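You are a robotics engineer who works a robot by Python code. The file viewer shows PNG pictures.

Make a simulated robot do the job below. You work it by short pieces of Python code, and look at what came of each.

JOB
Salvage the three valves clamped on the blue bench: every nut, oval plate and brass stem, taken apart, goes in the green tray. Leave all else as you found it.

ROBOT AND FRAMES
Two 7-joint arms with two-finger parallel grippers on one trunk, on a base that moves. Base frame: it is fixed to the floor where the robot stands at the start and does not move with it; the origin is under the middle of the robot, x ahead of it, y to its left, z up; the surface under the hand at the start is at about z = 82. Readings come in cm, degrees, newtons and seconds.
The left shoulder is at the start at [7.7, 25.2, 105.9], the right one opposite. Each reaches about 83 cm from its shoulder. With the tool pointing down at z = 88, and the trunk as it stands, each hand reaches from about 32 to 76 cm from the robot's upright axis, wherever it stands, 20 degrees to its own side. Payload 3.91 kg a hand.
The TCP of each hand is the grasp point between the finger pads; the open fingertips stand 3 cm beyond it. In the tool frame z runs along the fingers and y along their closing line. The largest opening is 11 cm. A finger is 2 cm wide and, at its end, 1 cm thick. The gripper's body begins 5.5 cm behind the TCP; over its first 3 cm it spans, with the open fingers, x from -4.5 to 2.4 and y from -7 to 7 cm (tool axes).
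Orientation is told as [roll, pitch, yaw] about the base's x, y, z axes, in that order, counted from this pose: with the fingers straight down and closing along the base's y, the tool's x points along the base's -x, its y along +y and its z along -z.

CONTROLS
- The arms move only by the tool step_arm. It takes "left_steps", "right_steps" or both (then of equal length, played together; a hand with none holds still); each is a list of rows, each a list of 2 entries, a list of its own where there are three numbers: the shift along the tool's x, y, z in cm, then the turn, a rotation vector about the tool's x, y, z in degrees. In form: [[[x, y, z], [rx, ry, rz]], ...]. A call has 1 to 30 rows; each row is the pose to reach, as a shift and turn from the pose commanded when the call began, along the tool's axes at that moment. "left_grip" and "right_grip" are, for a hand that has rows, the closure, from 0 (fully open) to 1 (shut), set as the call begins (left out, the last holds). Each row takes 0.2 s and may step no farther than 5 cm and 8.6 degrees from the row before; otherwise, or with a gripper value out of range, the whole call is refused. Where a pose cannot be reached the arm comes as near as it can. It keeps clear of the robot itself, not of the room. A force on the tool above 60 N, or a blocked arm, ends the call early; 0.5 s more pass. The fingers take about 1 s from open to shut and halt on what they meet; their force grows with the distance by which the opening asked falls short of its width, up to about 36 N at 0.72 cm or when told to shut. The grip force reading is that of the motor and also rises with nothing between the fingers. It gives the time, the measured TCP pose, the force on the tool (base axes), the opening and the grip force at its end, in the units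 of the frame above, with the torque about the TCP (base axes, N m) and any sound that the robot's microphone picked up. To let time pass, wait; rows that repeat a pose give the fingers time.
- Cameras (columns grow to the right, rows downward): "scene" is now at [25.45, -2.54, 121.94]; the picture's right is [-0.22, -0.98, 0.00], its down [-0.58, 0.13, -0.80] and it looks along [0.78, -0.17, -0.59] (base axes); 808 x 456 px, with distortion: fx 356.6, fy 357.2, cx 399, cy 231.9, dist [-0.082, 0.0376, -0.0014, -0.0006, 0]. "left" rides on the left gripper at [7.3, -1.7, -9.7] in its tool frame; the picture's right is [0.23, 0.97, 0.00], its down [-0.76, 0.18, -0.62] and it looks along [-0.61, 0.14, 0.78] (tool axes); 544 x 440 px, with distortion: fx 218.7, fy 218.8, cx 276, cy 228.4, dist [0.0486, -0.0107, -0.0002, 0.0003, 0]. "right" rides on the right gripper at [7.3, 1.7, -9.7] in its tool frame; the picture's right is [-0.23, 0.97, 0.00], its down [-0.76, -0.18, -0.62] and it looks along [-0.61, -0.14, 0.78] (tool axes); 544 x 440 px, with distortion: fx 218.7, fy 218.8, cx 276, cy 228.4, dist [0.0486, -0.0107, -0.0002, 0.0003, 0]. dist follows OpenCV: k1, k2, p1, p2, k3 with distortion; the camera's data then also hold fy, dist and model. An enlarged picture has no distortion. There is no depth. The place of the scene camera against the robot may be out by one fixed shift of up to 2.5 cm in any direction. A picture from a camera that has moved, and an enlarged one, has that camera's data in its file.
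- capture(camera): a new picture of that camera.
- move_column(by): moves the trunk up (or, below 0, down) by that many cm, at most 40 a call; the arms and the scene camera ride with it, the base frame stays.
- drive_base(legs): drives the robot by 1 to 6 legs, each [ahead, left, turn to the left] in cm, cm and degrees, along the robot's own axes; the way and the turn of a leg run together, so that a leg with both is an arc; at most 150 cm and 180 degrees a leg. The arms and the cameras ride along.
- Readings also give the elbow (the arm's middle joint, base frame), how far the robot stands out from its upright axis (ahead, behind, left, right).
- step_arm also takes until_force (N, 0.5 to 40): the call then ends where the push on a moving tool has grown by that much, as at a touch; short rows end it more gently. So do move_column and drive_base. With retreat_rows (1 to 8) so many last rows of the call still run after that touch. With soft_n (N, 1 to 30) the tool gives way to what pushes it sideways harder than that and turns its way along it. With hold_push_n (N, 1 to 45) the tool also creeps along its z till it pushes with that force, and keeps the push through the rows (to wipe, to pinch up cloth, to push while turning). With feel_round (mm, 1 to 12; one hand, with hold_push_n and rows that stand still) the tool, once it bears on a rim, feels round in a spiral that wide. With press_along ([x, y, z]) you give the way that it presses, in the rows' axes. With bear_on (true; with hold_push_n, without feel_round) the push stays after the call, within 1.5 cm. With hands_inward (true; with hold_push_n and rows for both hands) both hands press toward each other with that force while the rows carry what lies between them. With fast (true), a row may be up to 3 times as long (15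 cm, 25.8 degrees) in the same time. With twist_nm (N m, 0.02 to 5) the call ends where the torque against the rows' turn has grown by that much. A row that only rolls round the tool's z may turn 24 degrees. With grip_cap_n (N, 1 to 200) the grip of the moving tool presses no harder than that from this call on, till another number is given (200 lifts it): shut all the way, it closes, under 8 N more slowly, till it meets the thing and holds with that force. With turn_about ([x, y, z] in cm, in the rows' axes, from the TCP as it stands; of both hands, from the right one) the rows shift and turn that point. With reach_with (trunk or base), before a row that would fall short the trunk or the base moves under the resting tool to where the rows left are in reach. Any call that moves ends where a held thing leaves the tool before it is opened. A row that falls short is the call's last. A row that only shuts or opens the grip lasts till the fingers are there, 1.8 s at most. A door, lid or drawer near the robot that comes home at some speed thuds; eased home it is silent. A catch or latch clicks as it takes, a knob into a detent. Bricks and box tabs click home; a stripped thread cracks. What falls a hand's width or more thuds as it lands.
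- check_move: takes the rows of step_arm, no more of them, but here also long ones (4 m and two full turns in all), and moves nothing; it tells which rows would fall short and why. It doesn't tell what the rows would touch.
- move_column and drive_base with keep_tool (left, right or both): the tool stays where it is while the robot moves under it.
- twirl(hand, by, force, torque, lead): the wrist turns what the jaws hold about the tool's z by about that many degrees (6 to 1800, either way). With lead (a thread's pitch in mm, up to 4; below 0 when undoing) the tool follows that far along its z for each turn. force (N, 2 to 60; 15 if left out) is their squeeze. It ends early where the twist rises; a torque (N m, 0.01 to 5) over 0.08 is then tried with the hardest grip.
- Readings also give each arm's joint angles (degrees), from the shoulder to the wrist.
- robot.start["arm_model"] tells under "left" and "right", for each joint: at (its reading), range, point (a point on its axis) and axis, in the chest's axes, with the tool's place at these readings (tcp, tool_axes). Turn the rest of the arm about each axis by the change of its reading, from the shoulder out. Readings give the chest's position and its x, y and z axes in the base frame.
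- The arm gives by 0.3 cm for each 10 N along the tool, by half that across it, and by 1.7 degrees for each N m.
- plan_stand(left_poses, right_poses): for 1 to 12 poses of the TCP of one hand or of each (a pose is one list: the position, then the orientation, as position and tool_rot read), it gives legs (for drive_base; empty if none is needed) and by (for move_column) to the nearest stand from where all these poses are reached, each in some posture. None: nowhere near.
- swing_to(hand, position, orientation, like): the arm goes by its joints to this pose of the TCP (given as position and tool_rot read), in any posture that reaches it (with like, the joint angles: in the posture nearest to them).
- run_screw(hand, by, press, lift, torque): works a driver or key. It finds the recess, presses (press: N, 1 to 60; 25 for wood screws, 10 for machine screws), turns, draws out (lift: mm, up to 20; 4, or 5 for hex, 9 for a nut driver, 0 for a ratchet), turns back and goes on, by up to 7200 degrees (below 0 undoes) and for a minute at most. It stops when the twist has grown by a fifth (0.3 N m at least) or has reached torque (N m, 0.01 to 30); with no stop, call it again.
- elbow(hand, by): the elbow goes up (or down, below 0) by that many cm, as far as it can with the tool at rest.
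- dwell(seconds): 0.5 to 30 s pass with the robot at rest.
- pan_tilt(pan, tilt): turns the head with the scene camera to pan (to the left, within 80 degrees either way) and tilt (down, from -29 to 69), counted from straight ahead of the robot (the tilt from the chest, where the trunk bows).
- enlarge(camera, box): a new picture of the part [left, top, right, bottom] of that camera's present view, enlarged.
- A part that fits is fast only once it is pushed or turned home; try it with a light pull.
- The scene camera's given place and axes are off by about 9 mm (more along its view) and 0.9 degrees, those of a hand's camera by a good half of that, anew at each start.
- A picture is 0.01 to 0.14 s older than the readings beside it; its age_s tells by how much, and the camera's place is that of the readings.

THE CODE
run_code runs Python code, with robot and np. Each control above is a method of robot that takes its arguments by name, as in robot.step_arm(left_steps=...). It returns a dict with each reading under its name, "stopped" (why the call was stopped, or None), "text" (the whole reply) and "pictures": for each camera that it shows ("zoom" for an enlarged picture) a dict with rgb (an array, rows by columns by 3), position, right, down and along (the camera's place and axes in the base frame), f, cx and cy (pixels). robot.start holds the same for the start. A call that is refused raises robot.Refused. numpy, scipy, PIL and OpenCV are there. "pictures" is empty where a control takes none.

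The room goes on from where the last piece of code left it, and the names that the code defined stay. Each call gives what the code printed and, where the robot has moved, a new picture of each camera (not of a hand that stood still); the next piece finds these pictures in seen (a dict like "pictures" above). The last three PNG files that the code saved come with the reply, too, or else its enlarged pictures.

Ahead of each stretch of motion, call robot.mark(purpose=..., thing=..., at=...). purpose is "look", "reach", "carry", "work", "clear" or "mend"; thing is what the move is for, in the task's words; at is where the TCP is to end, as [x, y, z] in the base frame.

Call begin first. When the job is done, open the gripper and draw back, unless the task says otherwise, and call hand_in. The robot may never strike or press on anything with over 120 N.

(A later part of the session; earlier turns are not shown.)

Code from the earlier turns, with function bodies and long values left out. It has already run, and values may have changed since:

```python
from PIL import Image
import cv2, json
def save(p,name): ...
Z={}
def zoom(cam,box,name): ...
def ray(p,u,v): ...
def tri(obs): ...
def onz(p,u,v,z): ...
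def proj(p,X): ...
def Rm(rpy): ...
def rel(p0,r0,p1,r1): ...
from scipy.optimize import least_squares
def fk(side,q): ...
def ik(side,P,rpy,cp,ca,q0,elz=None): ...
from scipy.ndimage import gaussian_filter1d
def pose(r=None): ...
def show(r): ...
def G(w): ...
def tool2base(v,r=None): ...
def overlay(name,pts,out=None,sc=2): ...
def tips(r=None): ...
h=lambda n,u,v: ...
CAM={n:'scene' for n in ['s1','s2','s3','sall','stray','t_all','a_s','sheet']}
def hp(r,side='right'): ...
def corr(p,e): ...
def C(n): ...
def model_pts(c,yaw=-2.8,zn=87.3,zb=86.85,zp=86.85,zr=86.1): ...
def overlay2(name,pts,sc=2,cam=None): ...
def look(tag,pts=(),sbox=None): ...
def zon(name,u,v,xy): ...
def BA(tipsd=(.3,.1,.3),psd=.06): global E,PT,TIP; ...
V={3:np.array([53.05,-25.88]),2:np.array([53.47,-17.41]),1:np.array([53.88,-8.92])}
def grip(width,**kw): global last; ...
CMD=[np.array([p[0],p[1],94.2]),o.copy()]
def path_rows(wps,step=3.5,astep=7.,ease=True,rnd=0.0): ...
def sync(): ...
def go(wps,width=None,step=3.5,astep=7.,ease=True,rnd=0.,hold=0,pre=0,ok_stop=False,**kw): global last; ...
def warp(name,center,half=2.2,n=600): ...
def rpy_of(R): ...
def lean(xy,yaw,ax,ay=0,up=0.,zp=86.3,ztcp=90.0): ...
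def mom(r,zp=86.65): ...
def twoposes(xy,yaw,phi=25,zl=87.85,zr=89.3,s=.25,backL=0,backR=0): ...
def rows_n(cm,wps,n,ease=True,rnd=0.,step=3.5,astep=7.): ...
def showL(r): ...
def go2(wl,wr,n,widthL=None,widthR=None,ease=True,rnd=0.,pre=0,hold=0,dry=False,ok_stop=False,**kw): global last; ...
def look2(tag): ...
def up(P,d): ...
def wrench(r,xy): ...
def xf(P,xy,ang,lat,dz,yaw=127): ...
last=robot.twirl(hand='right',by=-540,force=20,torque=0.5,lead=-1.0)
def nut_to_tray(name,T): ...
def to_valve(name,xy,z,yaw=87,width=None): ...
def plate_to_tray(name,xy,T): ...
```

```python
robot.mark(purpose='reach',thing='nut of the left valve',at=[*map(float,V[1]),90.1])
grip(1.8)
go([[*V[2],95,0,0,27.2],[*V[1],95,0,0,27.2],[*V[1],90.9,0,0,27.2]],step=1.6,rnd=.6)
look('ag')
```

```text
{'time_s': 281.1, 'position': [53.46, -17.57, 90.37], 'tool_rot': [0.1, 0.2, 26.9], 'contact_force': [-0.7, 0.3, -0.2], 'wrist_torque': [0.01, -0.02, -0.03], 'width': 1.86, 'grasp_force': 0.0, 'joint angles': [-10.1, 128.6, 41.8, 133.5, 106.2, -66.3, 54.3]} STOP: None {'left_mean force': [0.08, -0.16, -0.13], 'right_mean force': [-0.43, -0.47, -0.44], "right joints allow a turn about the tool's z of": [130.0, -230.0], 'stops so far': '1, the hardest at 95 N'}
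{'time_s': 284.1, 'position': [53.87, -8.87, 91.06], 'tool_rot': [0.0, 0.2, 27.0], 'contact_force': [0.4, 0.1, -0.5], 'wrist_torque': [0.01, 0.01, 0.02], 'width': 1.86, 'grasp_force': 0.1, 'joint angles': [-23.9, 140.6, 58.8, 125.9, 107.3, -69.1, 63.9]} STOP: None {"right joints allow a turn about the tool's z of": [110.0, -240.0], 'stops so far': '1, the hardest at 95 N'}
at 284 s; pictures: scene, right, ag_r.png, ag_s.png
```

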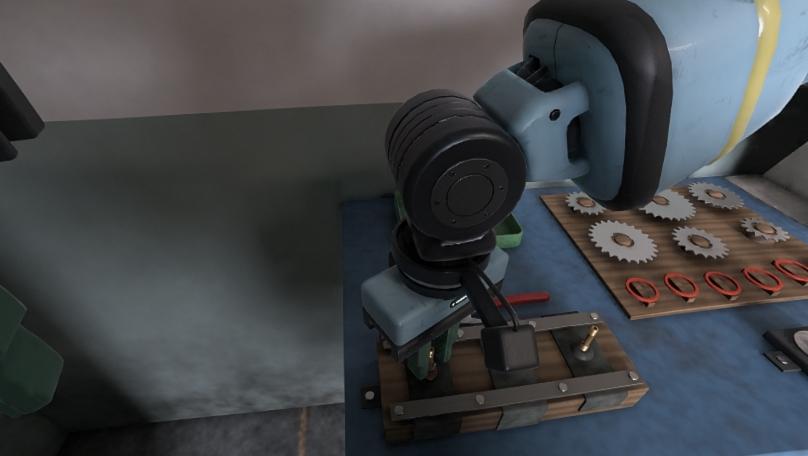

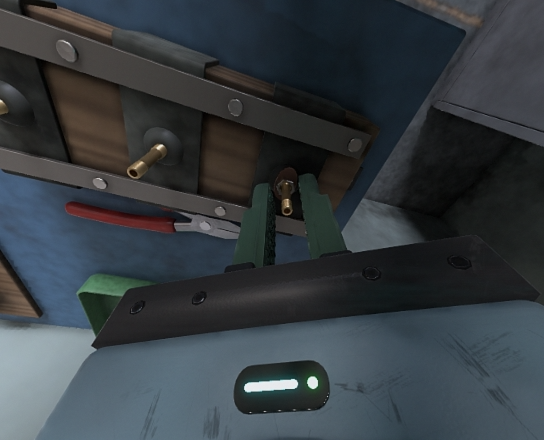

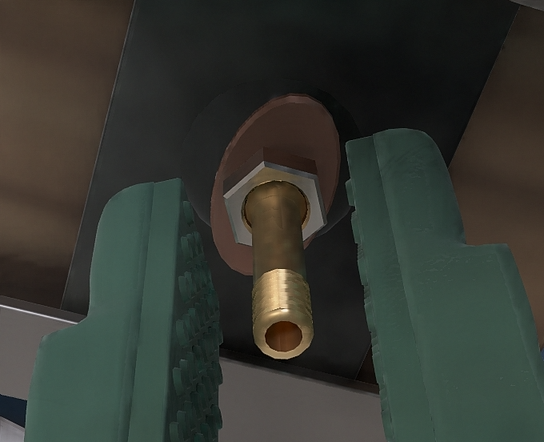

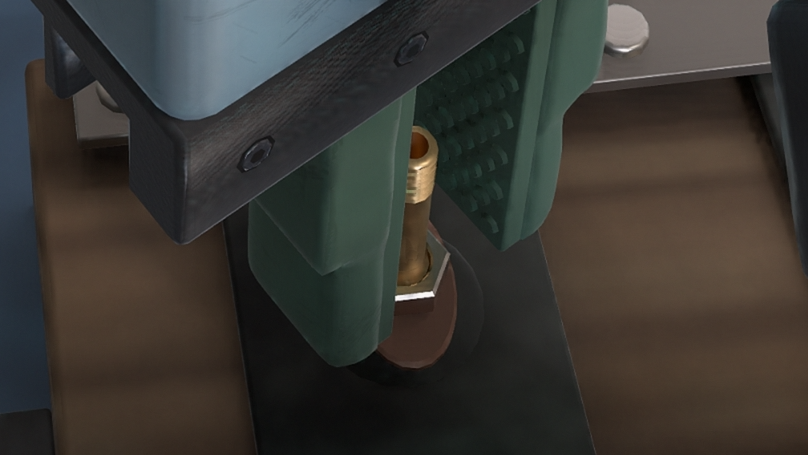

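```python
go([[*V[1],90.08,0,0,27.2]],step=.3,ease=False,until_force=4,ok_stop=True)
assert last['right_position'][2]<90.25
robot.mark(purpose='work',thing='nut of the left valve',at=[*map(float,V[1]),90.6])
for by in (-1800,-540):
    last=robot.twirl(hand='right',by=by,force=20,torque=0.5,lead=-1.0);show(last);sync()
    if last['stopped']: break
look('ah')
```

```text
{'time_s': 285.1, 'position': [53.88, -8.96, 90.1], 'tool_rot': [0.1, 0.2, 27.0], 'contact_force': [0.1, -0.1, 0.8], 'wrist_torque': [0.0, -0.02, -0.01], 'width': 1.86, 'grasp_force': 0.0, 'joint angles': [-24.6, 140.6, 57.9, 126.1, 106.0, -68.2, 64.3]} STOP: None {"right joints allow a turn about the tool's z of": [110.0, -240.0], 'stops so far': '1, the hardest at 95 N'}
{'time_s': 349.1, 'position': [53.92, -8.79, 90.63], 'tool_rot': [0.1, -0.3, -111.6], 'contact_force': [0.3, -0.1, 0.3], 'wrist_torque': [-0.02, -0.03, 0.0], 'width': 1.93, 'grasp_force': 0.1, 'joint angles': [-28.3, 139.2, 63.2, 126.0, 104.5, -72.6, -155.9]} STOP: None {'left_mean force': [0.12, -0.25, 0.09], 'right_mean force': [-0.43, 0.09, -1.16], 'stops so far': '1, the hardest at 95 N', 'fingers rolled': -1660.0, 'strokes': 10}
{'time_s': 359.6, 'position': [53.88, -8.81, 91.18], 'tool_rot': [0.3, -0.1, -122.0], 'contact_force': [-0.7, 0.4, 0.5], 'wrist_torque': [-0.02, 0.01, 0.01], 'width': 1.1, 'grasp_force': 20.5, 'joint angles': [-25.7, 139.8, 61.2, 126.1, 106.1, -71.2, -146.3]} STOP: it has come off its thread and is still held {'stops so far': '1, the hardest at 95 N', 'fingers rolled': -170.0, 'strokes': 2}
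at 360 s; pictures: scene, right, ah_r.png, ah_s.png
```

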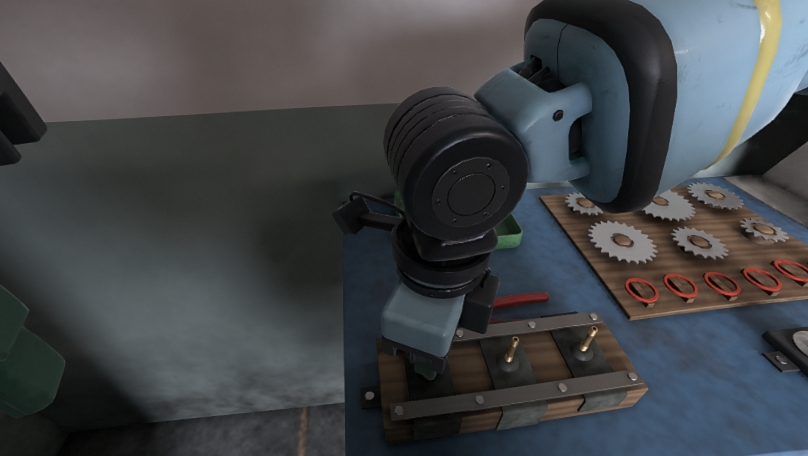

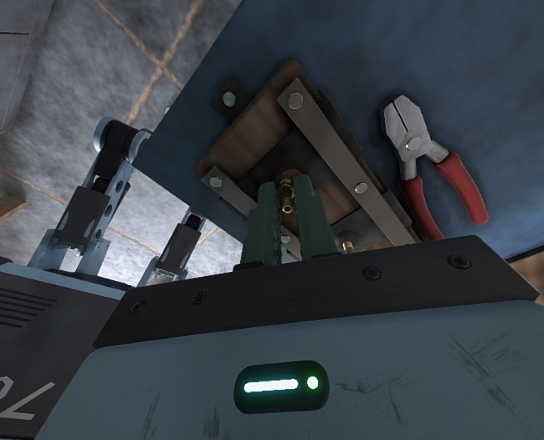

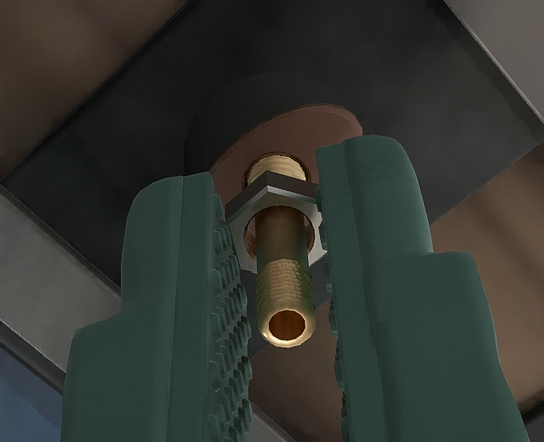

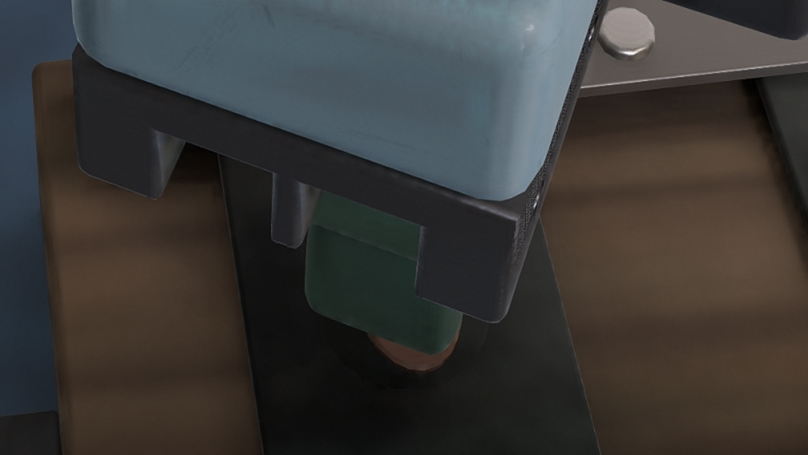

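```python
nut_to_tray('nut of the left valve',[78.7,-23.2])
V[1]=np.array([53.9,-8.87])
to_valve('oval plate of the left valve',V[1],90.7)
look('ai')
```

```text
{'time_s': 361.7, 'position': [53.81, -8.94, 94.53], 'tool_rot': [0.2, -0.1, -122.0], 'contact_force': [-0.3, -0.5, 0.4], 'wrist_torque': [0.0, 0.02, -0.01], 'width': 1.11, 'grasp_force': 35.3, 'joint angles': [-22.3, 139.2, 63.4, 125.0, 110.9, -74.4, -148.3]} STOP: None {"right joints allow a turn about the tool's z of": [320.0, -20.0], 'stops so far': '1, the hardest at 95 N'}
{'time_s': 366.9, 'position': [78.77, -23.15, 86.35], 'tool_rot': [0.0, 0.0, 87.4], 'contact_force': [0.2, 0.3, -0.5], 'wrist_torque': [-0.02, -0.01, 0.02], 'width': 1.11, 'grasp_force': 35.7, 'joint angles': [-34.4, 139.5, 45.7, 73.8, 116.5, -69.2, -51.3]} STOP: None {"right joints allow a turn about the tool's z of": [230.0, -120.0], 'stops so far': '1, the hardest at 95 N'}
{'time_s': 367.7, 'position': [78.87, -23.11, 85.85], 'tool_rot': [0.0, 0.0, 87.5], 'contact_force': [0.0, 0.8, 1.1], 'wrist_torque': [0.0, -0.03, -0.01], 'width': 1.11, 'grasp_force': 36.3, 'joint angles': [-35.0, 139.7, 45.7, 73.6, 116.4, -68.7, -51.4]} STOP: None {"right joints allow a turn about the tool's z of": [230.0, -120.0], 'stops so far': '1, the hardest at 95 N'}
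{'time_s': 368.5, 'position': [78.86, -23.12, 85.86], 'tool_rot': [0.0, 0.0, 87.4], 'contact_force': [0.7, 0.4, 1.4], 'wrist_torque': [-0.03, -0.03, 0.0], 'width': 3.3, 'grasp_force': 0.0, 'joint angles': [-35.0, 139.7, 45.7, 73.6, 116.4, -68.7, -51.4]} STOP: None {'left_mean force': [-0.17, -0.08, 0.1], 'right_mean force': [-0.05, -0.33, -0.19], "right joints allow a turn about the tool's z of": [230.0, -120.0], 'stops so far': '1, the hardest at 95 N'}
{'time_s': 371.8, 'position': [53.71, -9.05, 90.72], 'tool_rot': [0.0, 0.0, 87.4], 'contact_force': [0.7, -0.2, -0.6], 'wrist_torque': [0.05, 0.03, 0.03], 'width': 3.3, 'grasp_force': 0.2, 'joint angles': [-23.5, 140.7, 57.6, 126.6, 106.6, -68.1, 3.7]} STOP: None {"right joints allow a turn about the tool's z of": [170.0, -180.0], 'stops so far': '1, the hardest at 95 N'}
at 372 s; pictures: scene, right, ai_r.png, ai_s.png
```

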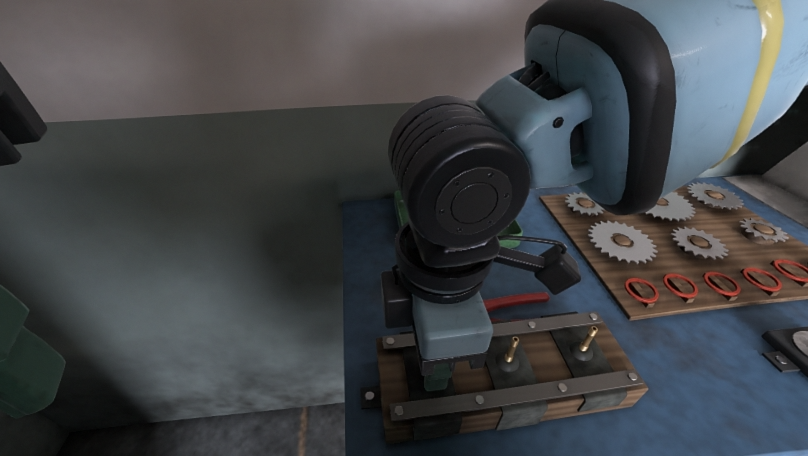

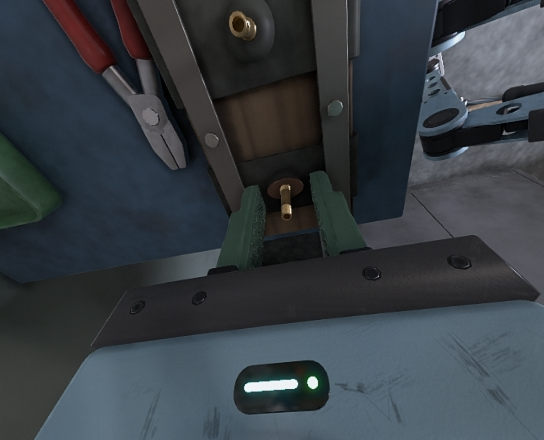

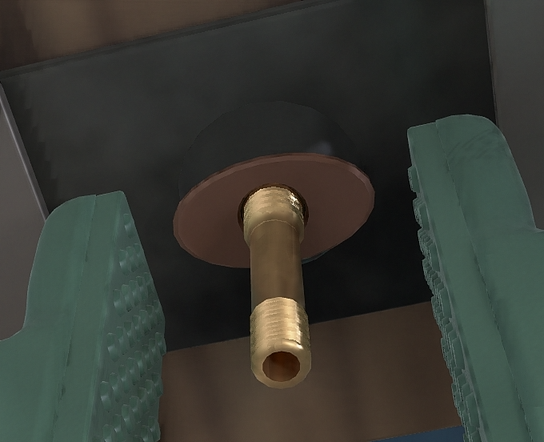

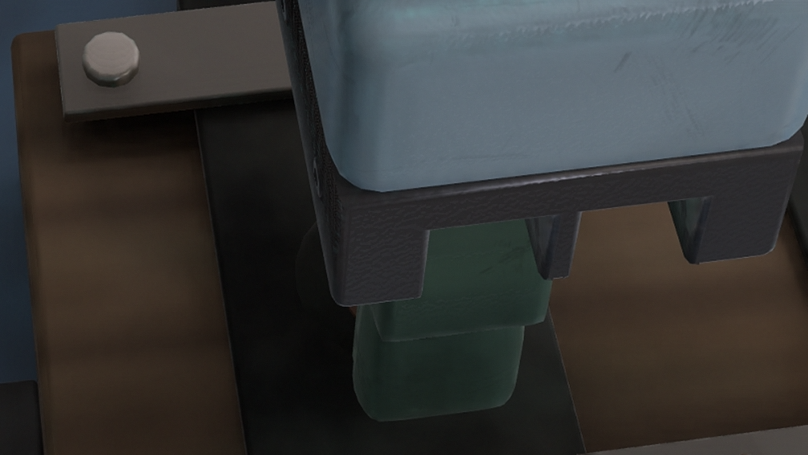

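```python
plate_to_tray('oval plate of the left valve',V[1],[79.2,-17.5])
to_valve('brass stem of the left valve',V[1],90.0)
grip(0,grip_cap_n=200)
robot.mark(purpose='work',thing='brass stem of the left valve',at=[*map(float,V[1]),91.2])
go([[*V[1],91.15,0,0,87]],step=.2,ease=False,ok_stop=True)
look('aj')
```

```text
{'time_s': 372.8, 'position': [53.84, -9.03, 89.64], 'tool_rot': [0.0, 0.0, 87.5], 'contact_force': [-1.1, 0.3, 0.0], 'wrist_torque': [0.02, 0.01, 0.02], 'width': 3.3, 'grasp_force': 0.1, 'joint angles': [-27.4, 139.7, 60.1, 126.6, 103.7, -69.6, 5.0]} STOP: None {"right joints allow a turn about the tool's z of": [170.0, -180.0], 'stops so far': '1, the hardest at 95 N'}
{'time_s': 373.8, 'position': [53.86, -9.06, 89.72], 'tool_rot': [0.0, 0.0, 87.4], 'contact_force': [0.9, -0.7, -0.2], 'wrist_torque': [0.02, -0.03, -0.01], 'width': 2.62, 'grasp_force': 10.2, 'joint angles': [-27.3, 139.7, 60.1, 126.6, 103.8, -69.6, 4.9]} STOP: None {'left_mean force': [-0.16, -0.01, 0.25], 'right_mean force': [0.04, 0.06, -0.17], "right joints allow a turn about the tool's z of": [170.0, -180.0], 'stops so far': '1, the hardest at 95 N'}
{'time_s': 376.3, 'position': [53.8, -8.98, 94.16], 'tool_rot': [0.0, 0.0, 87.4], 'contact_force': [0.1, -0.2, -0.5], 'wrist_torque': [0.02, -0.01, 0.03], 'width': 2.62, 'grasp_force': 10.3, 'joint angles': [-22.3, 139.2, 63.1, 125.1, 110.9, -73.9, 2.2]} STOP: None {"right joints allow a turn about the tool's z of": [170.0, -180.0], 'stops so far': '1, the hardest at 95 N'}
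{'time_s': 379.4, 'position': [79.2, -17.49, 85.78], 'tool_rot': [0.0, 0.0, 87.5], 'contact_force': [0.3, 0.0, -0.4], 'wrist_torque': [0.02, 0.0, 0.0], 'width': 2.62, 'grasp_force': 10.4, 'joint angles': [-42.5, 143.8, 58.6, 69.8, 109.9, -74.2, -45.4]} STOP: None {"right joints allow a turn about the tool's z of": [220.0, -130.0], 'stops so far': '1, the hardest at 95 N'}
{'time_s': 379.9, 'position': [79.2, -17.5, 85.78], 'tool_rot': [0.0, 0.0, 87.2], 'contact_force': [-0.5, -0.3, -0.2], 'wrist_torque': [-0.02, -0.05, 0.0], 'width': 3.28, 'grasp_force': 0.0, 'joint angles': [-42.5, 143.8, 58.6, 69.9, 109.9, -74.1, -45.0]} STOP: None {'left_mean force': [0.0, 0.06, 0.12], 'right_mean force': [-0.24, 0.14, 0.07], "right joints allow a turn about the tool's z of": [220.0, -130.0], 'stops so far': '1, the hardest at 95 N'}
{'time_s': 383.0, 'position': [53.77, -8.84, 90.07], 'tool_rot': [0.0, 0.0, 87.2], 'contact_force': [0.7, -0.5, 0.4], 'wrist_torque': [0.02, 0.0, -0.01], 'width': 3.28, 'grasp_force': 0.2, 'joint angles': [-26.9, 140.1, 60.3, 126.3, 104.5, -69.9, 5.2]} STOP: None {"right joints allow a turn about the tool's z of": [170.0, -180.0], 'stops so far': '1, the hardest at 95 N'}
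{'time_s': 383.7, 'position': [53.87, -8.87, 90.06], 'tool_rot': [0.0, 0.1, 87.2], 'contact_force': [0.3, -0.5, 0.2], 'wrist_torque': [-0.05, -0.01, 0.01], 'width': 0.56, 'grasp_force': 35.9, 'joint angles': [-26.8, 139.9, 60.3, 126.4, 104.4, -69.9, 5.2]} STOP: None {'left_mean force': [0.01, -0.08, 0.09], 'right_mean force': [0.36, -0.41, 0.12], "right joints allow a turn about the tool's z of": [170.0, -180.0], 'stops so far': '1, the hardest at 95 N'}
{'time_s': 385.3, 'position': [53.72, -8.85, 90.41], 'tool_rot': [0.2, 0.1, 87.2], 'contact_force': [-0.5, 2.7, -24.8], 'wrist_torque': [0.04, 0.08, -0.02], 'width': 0.56, 'grasp_force': 35.9, 'joint angles': [-26.4, 139.8, 60.4, 126.3, 105.2, -70.2, 4.8]} STOP: None {"right joints allow a turn about the tool's z of": [170.0, -180.0], 'stops so far': '1, the hardest at 95 N'}
at 385 s; pictures: scene, right, aj_r.png, aj_s.png
```

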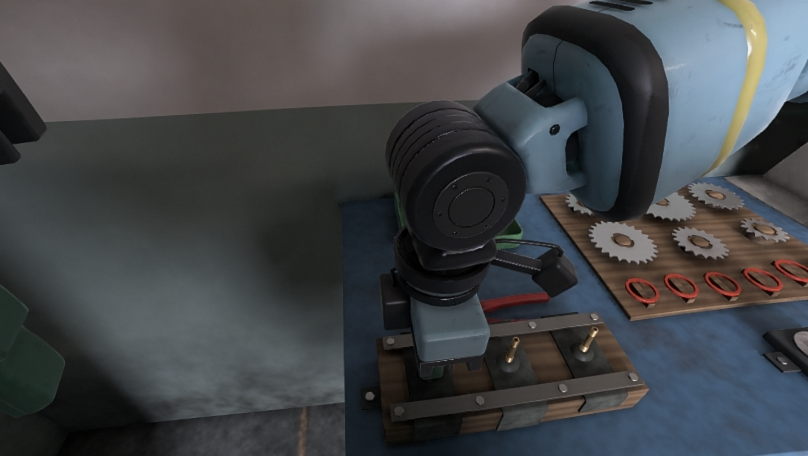

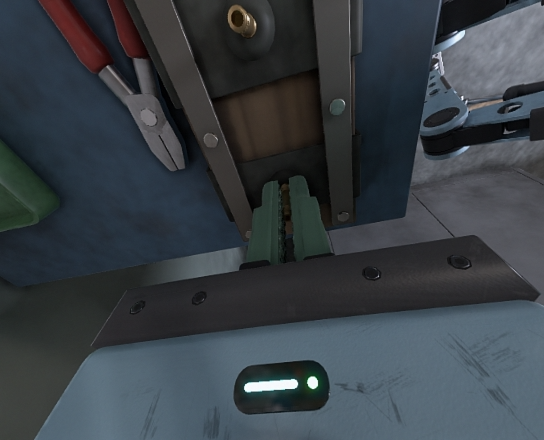

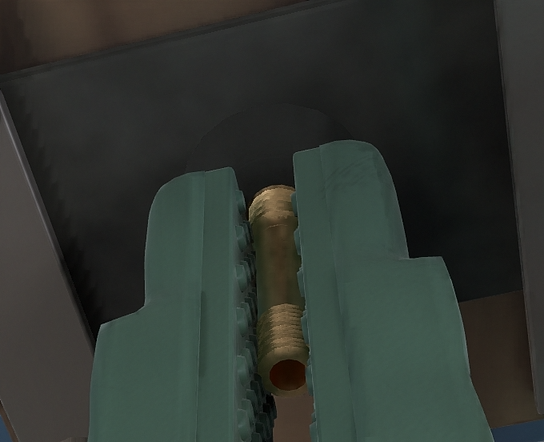

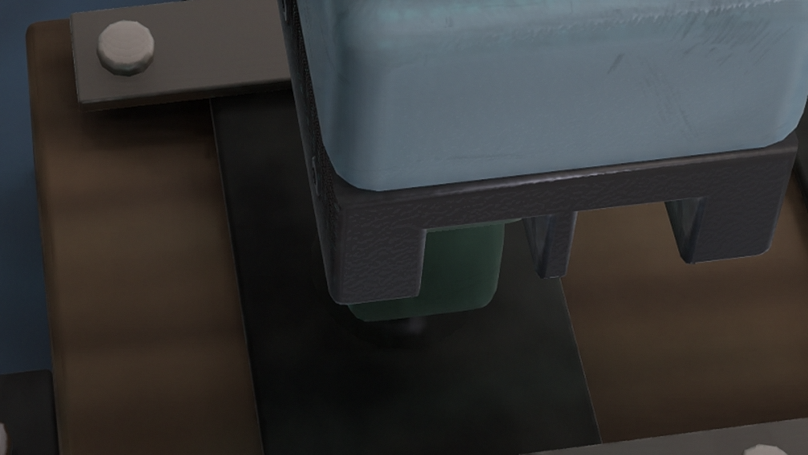

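```python
p=robot.capture(camera='scene')['pictures']['scene']
for k in (2,3):
    u,v=proj(corr(p,E['scene']),[*V[k],88.3]);zoom('scene',[int(u-55),int(v-31),int(u+55),int(v+31)],'n%d'%k);CAM['n%d'%k]='scene'
def hpf(im):
    g=im.astype(np.float32).mean(2);g=cv2.GaussianBlur(g,(0,0),2)-cv2.GaussianBlur(g,(0,0),14)
    return np.clip(128+g*12,0,255).astype(np.uint8)
a=[warp(n,[53.1,-25.88,87.0],half=.6,n=400) for n in ('i_s','k_s','p_s','n3')]
b=[warp(n,[53.1,-25.88,89.8],half=.6,n=400) for n in ('i_s','n3')]+[warp(n,[53.48,-17.39,89.8],half=.6,n=400) for n in ('pl_s','n2')]
Image.fromarray(np.vstack([np.hstack([hpf(x) for x in a]),np.hstack([hpf(x) for x in b])])).save('cmp.png')
zoom('right',[210,0,285,65],'top2');CAM['top2']='right'
```

```text
at 385 s; pictures: n3.png, cmp.png, top2.png
```

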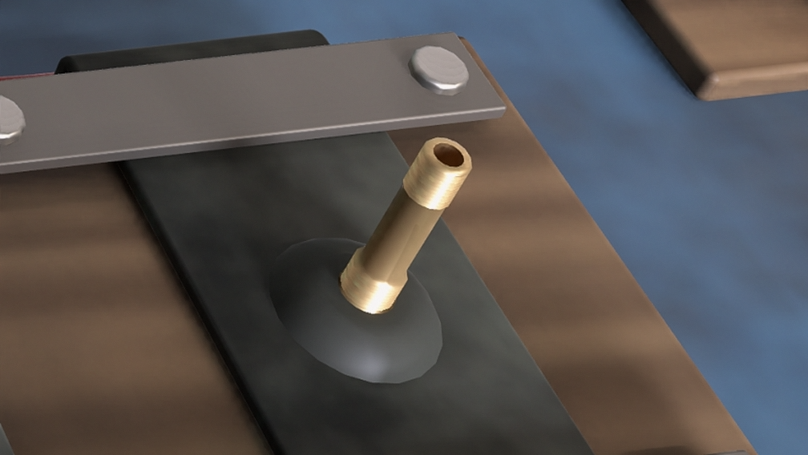

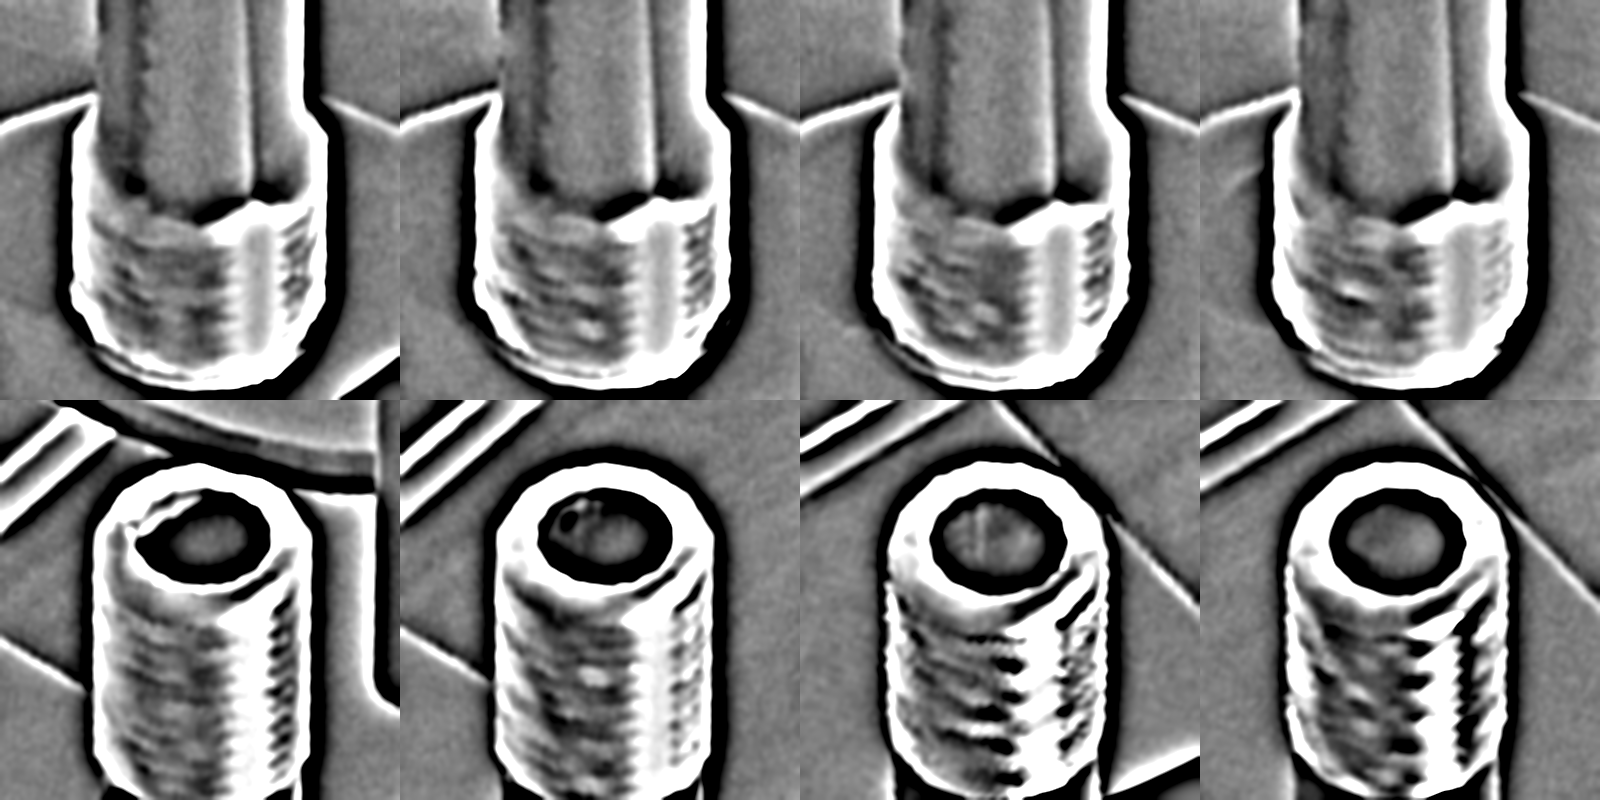

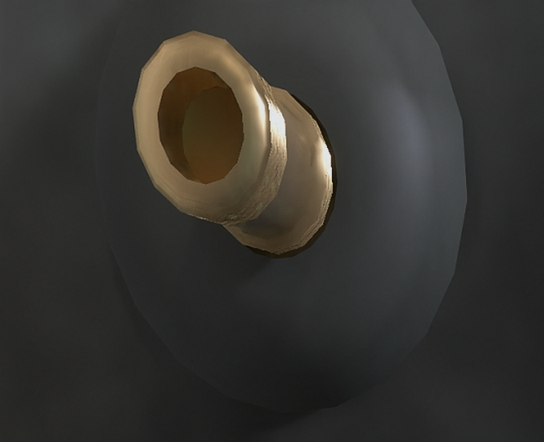

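```python
zA=zoom('right',[268,200,308,232],'fa')
go([[*V[1],90.5,0,0,87]],step=.4,ease=False,ok_stop=True)
for y in (91,96,102,132):
    go([[*V[1],90.5,0,0,y]],astep=7,ease=False,ok_stop=True)
zB=zoom('right',[268,200,308,232],'fb')
gam=lambda z:(np.clip(z['rgb']/255.,0,1)**.55*255).astype(np.uint8)
Image.fromarray(np.hstack([gam(zA),gam(zB)])).save('cmp.png')
```

```text
{'time_s': 385.8, 'position': [53.71, -8.85, 90.43], 'tool_rot': [0.1, 0.1, 87.2], 'contact_force': [-2.5, -0.8, -8.2], 'wrist_torque': [-0.08, 0.1, -0.01], 'width': 0.55, 'grasp_force': 35.9, 'joint angles': [-26.4, 140.0, 60.3, 126.2, 105.1, -70.1, 4.8]} STOP: None {"right joints allow a turn about the tool's z of": [170.0, -180.0], 'stops so far': '1, the hardest at 95 N'}
{'time_s': 386.4, 'position': [53.73, -8.83, 90.44], 'tool_rot': [0.2, 0.2, 91.2], 'contact_force': [-2.9, -1.0, -9.6], 'wrist_torque': [0.0, 0.08, -0.05], 'width': 0.55, 'grasp_force': 35.5, 'joint angles': [-26.6, 139.9, 60.5, 126.1, 105.2, -70.3, 0.7]} STOP: None {"right joints allow a turn about the tool's z of": [170.0, -170.0], 'stops so far': '1, the hardest at 95 N'}
{'time_s': 386.8, 'position': [53.73, -8.83, 90.45], 'tool_rot': [0.3, 0.1, 95.9], 'contact_force': [-3.0, -0.5, -9.0], 'wrist_torque': [0.0, 0.07, -0.01], 'width': 0.55, 'grasp_force': 36.5, 'joint angles': [-26.8, 139.8, 60.8, 126.1, 105.2, -70.5, -4.0]} STOP: None {"right joints allow a turn about the tool's z of": [180.0, -170.0], 'stops so far': '1, the hardest at 95 N'}
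{'time_s': 387.4, 'position': [53.73, -8.81, 90.45], 'tool_rot': [0.3, 0.0, 102.0], 'contact_force': [-1.6, -0.8, -4.8], 'wrist_torque': [0.0, 0.07, -0.03], 'width': 0.55, 'grasp_force': 36.3, 'joint angles': [-27.1, 139.6, 61.1, 126.0, 105.1, -70.8, -10.2]} STOP: None {"right joints allow a turn about the tool's z of": [180.0, -160.0], 'stops so far': '1, the hardest at 95 N'}
{'time_s': 388.7, 'position': [53.92, -8.92, 90.35], 'tool_rot': [0.0, 0.1, 132.2], 'contact_force': [0.2, 0.5, -1.8], 'wrist_torque': [0.0, -0.02, -0.08], 'width': 0.57, 'grasp_force': 37.1, 'joint angles': [-28.9, 138.8, 63.5, 126.3, 103.8, -72.6, -39.4]} STOP: None {"right joints allow a turn about the tool's z of": [210.0, -130.0], 'stops so far': '1, the hardest at 95 N'}
at 389 s; pictures: scene, right, fa.png, fb.png, cmp.png
```

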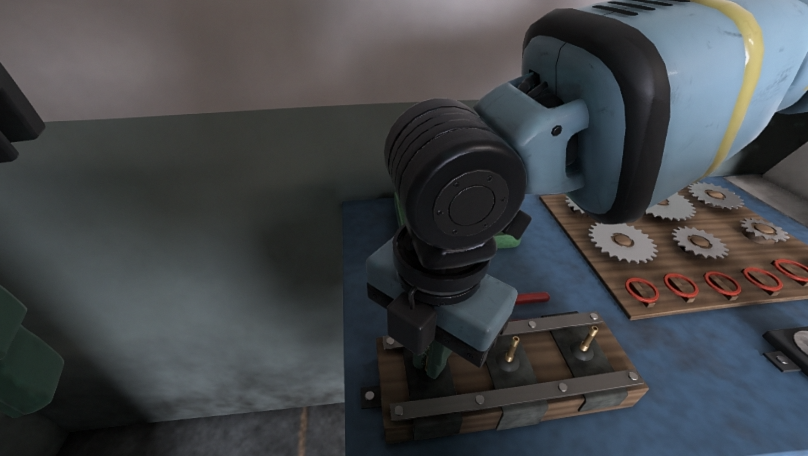

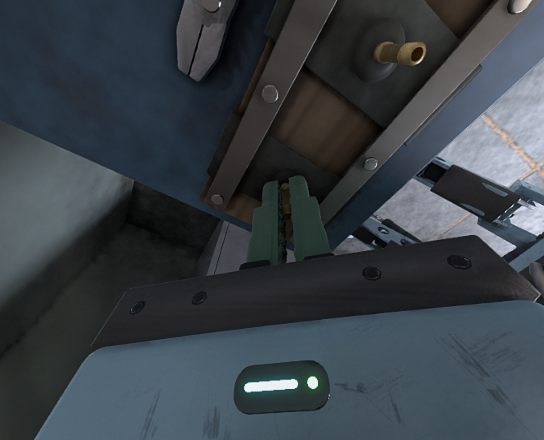

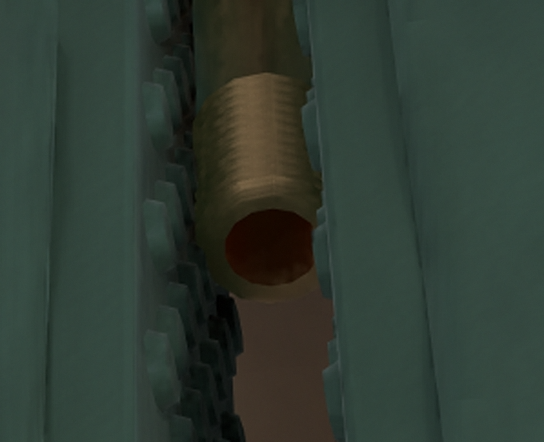

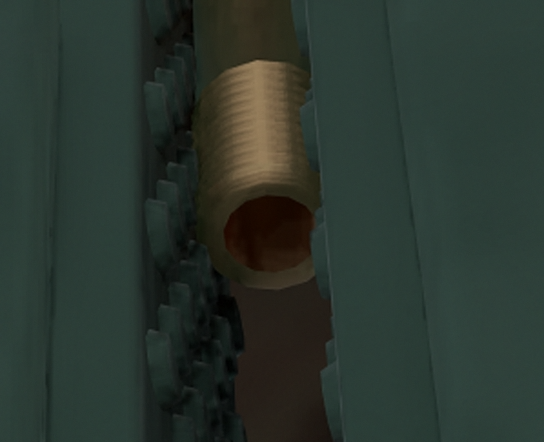

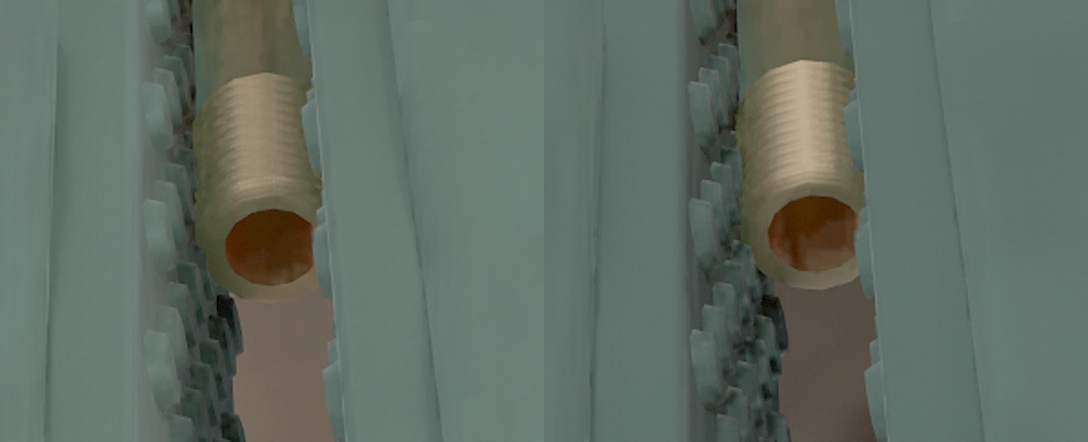

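```python
CAM['fa']=CAM['fb']='right'
def phase(name,u,v,z=90.2,show_=None,ch=1):
    p=C(name);o,d=ray(p,u,v);c=o+d*(z-o[2])/d[2]
    img=cv2.GaussianBlur(Z[name]['rgb'].astype(np.float32)[:,:,ch],(0,0),.8)
    H=cv2.getPerspectiveTransform(np.float32([[-1,-1],[1,-1],[1,1],[-1,1]]),np.float32([proj(p,c+[i,j,0]) for i,j in [(-1,-1),(1,-1),(1,1),(-1,1)]]))
    th=np.radians(np.arange(0,360,1.));rr=np.linspace(.12,.25,131)
    xy=np.stack([np.outer(np.cos(th),rr),np.outer(np.sin(th),rr)],-1).astype(np.float32);uv=cv2.perspectiveTransform(xy,H)
    pol=np.log(cv2.remap(img,uv[...,0],uv[...,1],cv2.INTER_CUBIC)+5);g=gaussian_filter1d(pol,3,axis=1,order=1);R=rr[g.argmax(1)]
    A=np.stack([np.ones_like(th)]+[f(k*th) for k in (1,2,12) for f in (np.cos,np.sin)],1)
    s=least_squares(lambda x:A@x-R,np.r_[.18,np.zeros(6)],loss='cauchy',f_scale=.003).x
    n=400;M=H@np.array([[.8/n,0,-.4],[0,-.8/n,.4],[0,0,1]]);top=cv2.warpPerspective(gam(Z[name]),M,(n,n),flags=cv2.INTER_CUBIC|cv2.WARP_INVERSE_MAP)
    print(name,'r',s[0].round(3),'amp',np.hypot(s[5],s[6]).round(4),'vertex angle mod 30:',(np.degrees(np.arctan2(s[6],s[5]))/12%30).round(1));return top
Image.fromarray(np.hstack([phase('fa',272,247),phase('fb',270,233),phase('top2',201,125),phase('ai_r',281,366)])).save('cmp.png')
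_=phase('ae_r',287,375);_=phase('af_r',287,370);_=phase('n3',448,155)
```

```text
fa r 0.199 amp 0.0003 vertex angle mod 30: 14.0
fb r 0.201 amp 0.0008 vertex angle mod 30: 4.5
top2 r 0.2 amp 0.0001 vertex angle mod 30: 22.6
ai_r r 0.197 amp 0.0002 vertex angle mod 30: 16.7
ae_r r 0.195 amp 0.0002 vertex angle mod 30: 25.4
af_r r 0.194 amp 0.0002 vertex angle mod 30: 2.7
n3 r 0.192 amp 0.001 vertex angle mod 30: 1.0
at 389 s; pictures: cmp.png
```

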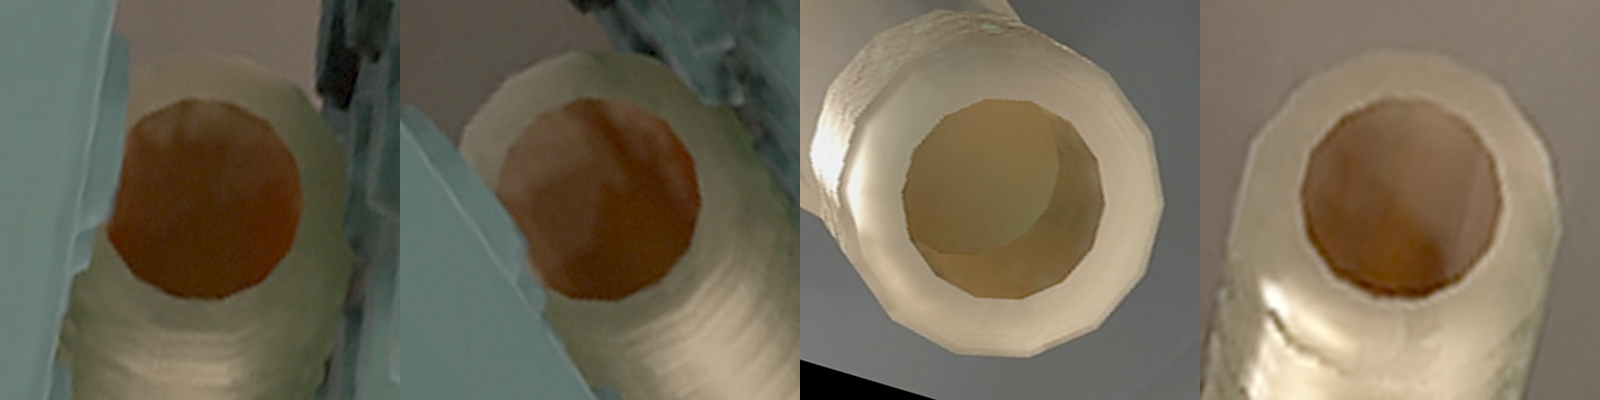

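```python
def phase(name,u,v,z=90.2,ch=1,K=14):
    p=C(name);o,d=ray(p,u,v);c=o+d*(z-o[2])/d[2]
    img=cv2.GaussianBlur(Z[name]['rgb'].astype(np.float32)[:,:,ch],(0,0),.8)
    H=cv2.getPerspectiveTransform(np.float32([[-1,-1],[1,-1],[1,1],[-1,1]]),np.float32([proj(p,c+[i,j,0]) for i,j in [(-1,-1),(1,-1),(1,1),(-1,1)]]))
    th=np.radians(np.arange(0,360,1.));rr=np.linspace(.12,.25,131)
    xy=np.stack([np.outer(np.cos(th),rr),np.outer(np.sin(th),rr)],-1).astype(np.float32);uv=cv2.perspectiveTransform(xy,H)
    pol=np.log(cv2.remap(img,uv[...,0],uv[...,1],cv2.INTER_CUBIC)+5);g=gaussian_filter1d(pol,3,axis=1,order=1);R=rr[g.argmax(1)]
    A=np.stack([np.ones_like(th)]+[f(k*th) for k in (1,2,K) for f in (np.cos,np.sin)],1)
    s=least_squares(lambda x:A@x-R,np.r_[.195,np.zeros(6)],loss='cauchy',f_scale=.003).x
    print(name,'r',s[0].round(3),'amp',np.hypot(s[5],s[6]).round(4),'vertex angle:',((np.degrees(np.arctan2(s[6],s[5]))/K)).round(1))
for a in [('ai_r',281,366),('fa',272,247),('fb',270,233),('ad_r',291,351),('ae_r',287,375),('af_r',287,370),('top2',201,125),('g_r',262,314),('k_r',282,264),('m_r',288,406),('n3',448,155)]: phase(*a)
```

```text
ai_r r 0.197 amp 0.0019 vertex angle: -2.6
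fa r 0.199 amp 0.0018 vertex angle: -2.3
fb r 0.202 amp 0.0021 vertex angle: -2.8
ad_r r 0.198 amp 0.0019 vertex angle: -2.7
ae_r r 0.195 amp 0.0013 vertex angle: -2.0
af_r r 0.194 amp 0.0012 vertex angle: -3.7
top2 r 0.2 amp 0.0019 vertex angle: -2.9
g_r r 0.198 amp 0.0019 vertex angle: -2.3
k_r r 0.189 amp 0.0007 vertex angle: -12.4
m_r r 0.198 amp 0.0018 vertex angle: 0.1
n3 r 0.192 amp 0.0015 vertex angle: -0.8
at 389 s; pictures: none, as the robot has not moved
```

```python
for a in [('a_r',200,239),('b_r',293,391),('c_r',287,379),('d_r',282,327),('h_r',294,423),('j_r',290,381),('l_r',293,405),('m_r',288,406),('n_r',289,402),('o_r',288,369),('p_r',287,291),('r_r',288,359),('s_r',257,316),('s_l',345,94),('t_l',361,196),('u_l',361,199),('v_l',360,206),('w_l',359,205),('x_l',361,210),('y_r',236,158),('s3',421,92),('g_s',449,150),('h_s',478,100),('i_s',375,284),('l_s',469,118),('p_s',403,219),('n3',448,155)]: phase(*a)
```

```text
a_r r 0.179 amp 0.0012 vertex angle: 0.9
b_r r 0.174 amp 0.0019 vertex angle: 0.5
c_r r 0.192 amp 0.001 vertex angle: -3.6
d_r r 0.193 amp 0.0023 vertex angle: -2.3
h_r r 0.198 amp 0.0008 vertex angle: -2.7
j_r r 0.195 amp 0.001 vertex angle: 2.8
l_r r 0.192 amp 0.0016 vertex angle: -3.4
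m_r r 0.198 amp 0.0018 vertex angle: 0.1
n_r r 0.198 amp 0.0013 vertex angle: -0.8
o_r r 0.193 amp 0.0005 vertex angle: -2.1
p_r r 0.199 amp 0.0015 vertex angle: -2.1
r_r r 0.177 amp 0.0017 vertex angle: -4.9
s_r r 0.189 amp 0.002 vertex angle: -0.1
s_l r 0.188 amp 0.0004 vertex angle: 2.5
t_l r 0.187 amp 0.0018 vertex angle: -5.4
u_l r 0.189 amp 0.0009 vertex angle: -4.9
v_l r 0.185 amp 0.0017 vertex angle: 7.5
w_l r 0.167 amp 0.0005 vertex angle: -6.1
x_l r 0.187 amp 0.0015 vertex angle: 4.6
y_r r 0.195 amp 0.0013 vertex angle: 0.2
s3 r 0.191 amp 0.0017 vertex angle: -2.9
g_s r 0.188 amp 0.0003 vertex angle: -10.2
h_s r 0.189 amp 0.0009 vertex angle: -6.4
i_s r 0.169 amp 0.0015 vertex angle: -7.0
l_s r 0.187 amp 0.0016 vertex angle: 0.7
p_s r 0.187 amp 0.0016 vertex angle: -11.3
n3 r 0.192 amp 0.0015 vertex angle: -0.8
at 389 s; pictures: none, as the robot has not moved
```

```python
go([[*V[1],92.5,0,0,132]],step=.5,ease=False,until_force=27,ok_stop=True)
look('ak')
```

```text
{'time_s': 390.0, 'position': [53.89, -9.05, 91.08], 'tool_rot': [-0.2, 0.3, 132.3], 'contact_force': [0.8, -2.8, 5.5], 'wrist_torque': [-0.11, 0.04, 0.01], 'width': 0.46, 'grasp_force': 36.0, 'joint angles': [-27.9, 138.9, 63.6, 126.3, 104.6, -72.9, -39.7]} STOP: stopped in row 4 (right hand): the force on the tool changed by as much as was asked; the commanded pose now lies on the row's line, as far along as the tool got {"right joints allow a turn about the tool's z of": [210.0, -130.0], 'stops so far': '1, the hardest at 95 N', 'stopped in row 4 (right hand)': "the force on the tool changed by as much as was asked; the commanded pose now lies on the row's line, as far along as the tool got"}
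at 390 s; pictures: scene, right, ak_r.png, ak_s.png
```

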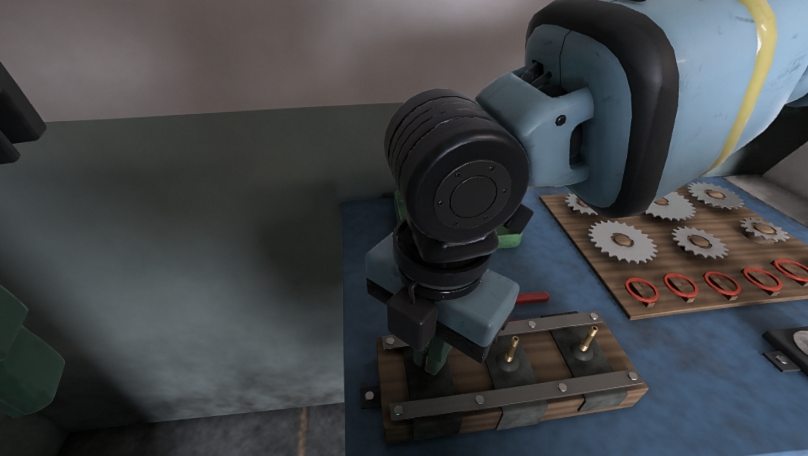

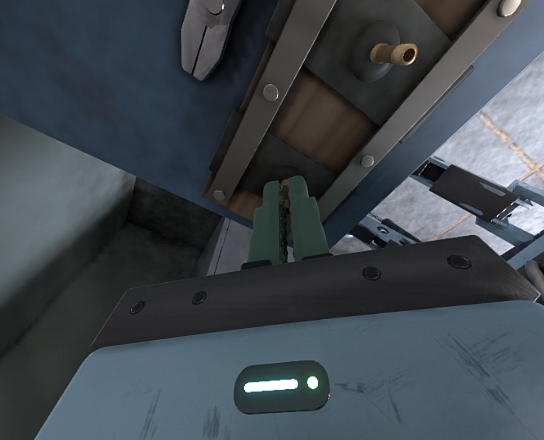

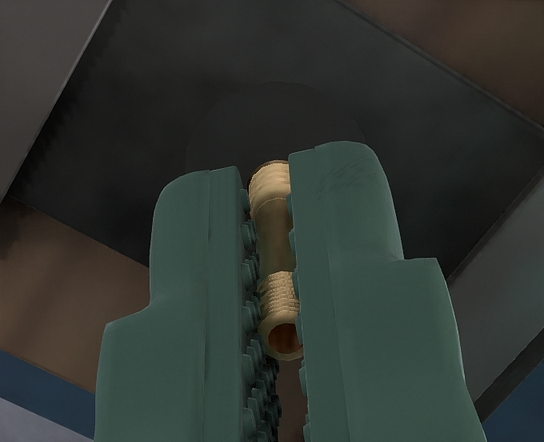

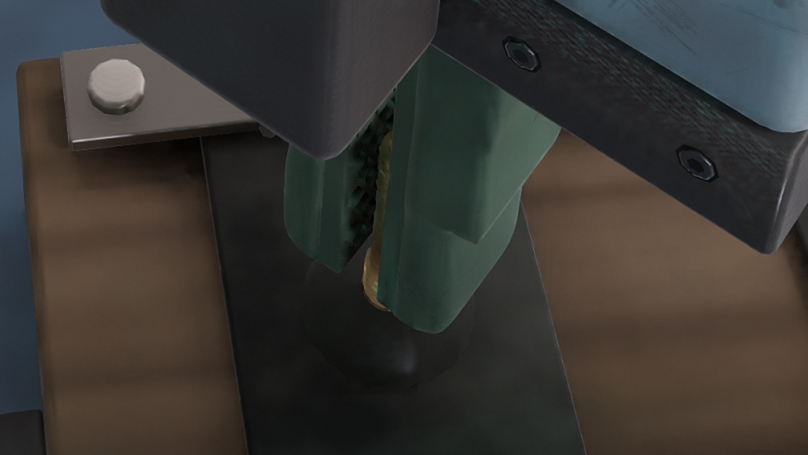

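```python
go([[CMD[0][0],CMD[0][1],CMD[0][2]+2.1,0,0,132]],step=.53,ease=False,until_force=34,ok_stop=True)
look('al')
```

```text
{'time_s': 391.4, 'position': [53.95, -9.01, 92.65], 'tool_rot': [0.4, -0.3, 131.8], 'contact_force': [-0.4, 0.1, -21.6], 'wrist_torque': [-0.02, -0.04, -0.01], 'width': 0.57, 'grasp_force': 34.1, 'joint angles': [-25.9, 138.4, 64.7, 125.5, 108.2, -74.4, -41.0]} STOP: None {"right joints allow a turn about the tool's z of": [220.0, -130.0], 'stops so far': '1, the hardest at 95 N'}
at 391 s; pictures: scene, right, al_r.png, al_s.png
```

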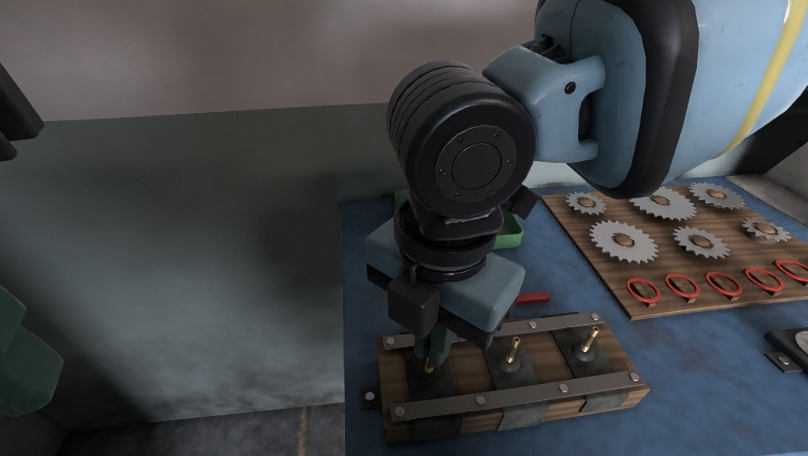

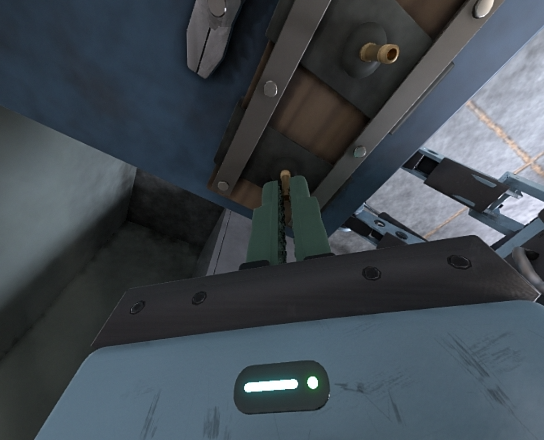

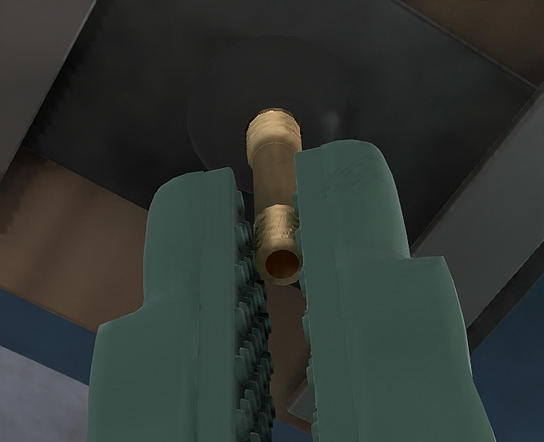

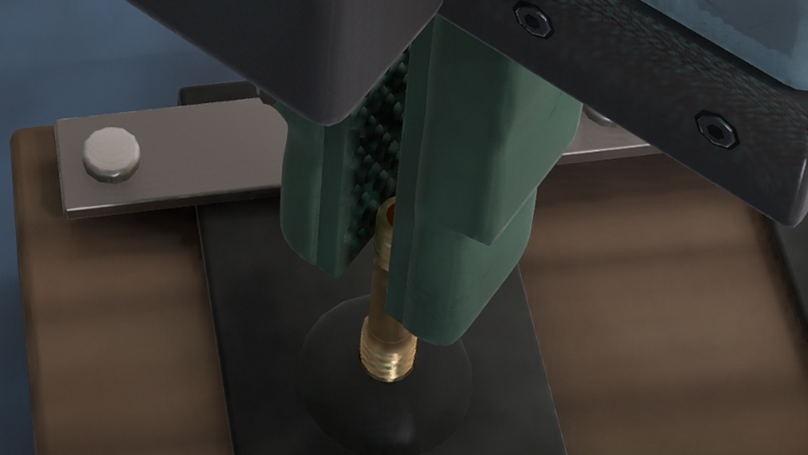

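```python
V[1]=np.array([53.88,-8.92])
def Lpose(xy,yaw=122,phi=20,zl=88.0,s=.4,back=0):
    o=[0,90-phi,yaw];return [*(np.array([*xy,zl])-(3.08-s+back)*Rm(o)[:,2]),*o]
L=Lpose(V[1]);Lp=Lpose(V[1],back=3);Lq=Lpose(V[1],back=9,zl=92)
print(np.round(L,1),np.round(Lq,1))
cp=np.array(last['chest position']);ca=np.array(last['chest axes']).T
for P in (Lq,Lp,L): print(*ik('left',np.array(P[:3]),P[3:],cp,ca,np.array([110,0,-95,110,-160,55,70.])))
wr=[[*V[1],96,0,0,132],[62,-20,100,0,-10,125]]
go2([Lq,Lp],wr,24,rnd=1.5,pre=2,dry=True)
```

```text
[ 52.5  -6.8  88.9   0.   70.  122. ] [ 48.1   0.4  96.    0.   70.  122. ]
[  78.   24.  -56.  138. -136.   60.   20.] 0.01 [31. 40. 85.]
[  68.   15.  -59.  127. -144.   56.   10.] 0.0 [30. 34. 81.]
[  70.   11.  -61.  121. -146.   53.   10.] 0.0 [31. 33. 81.]
every row is in reach
at 391 s; pictures: scene
```

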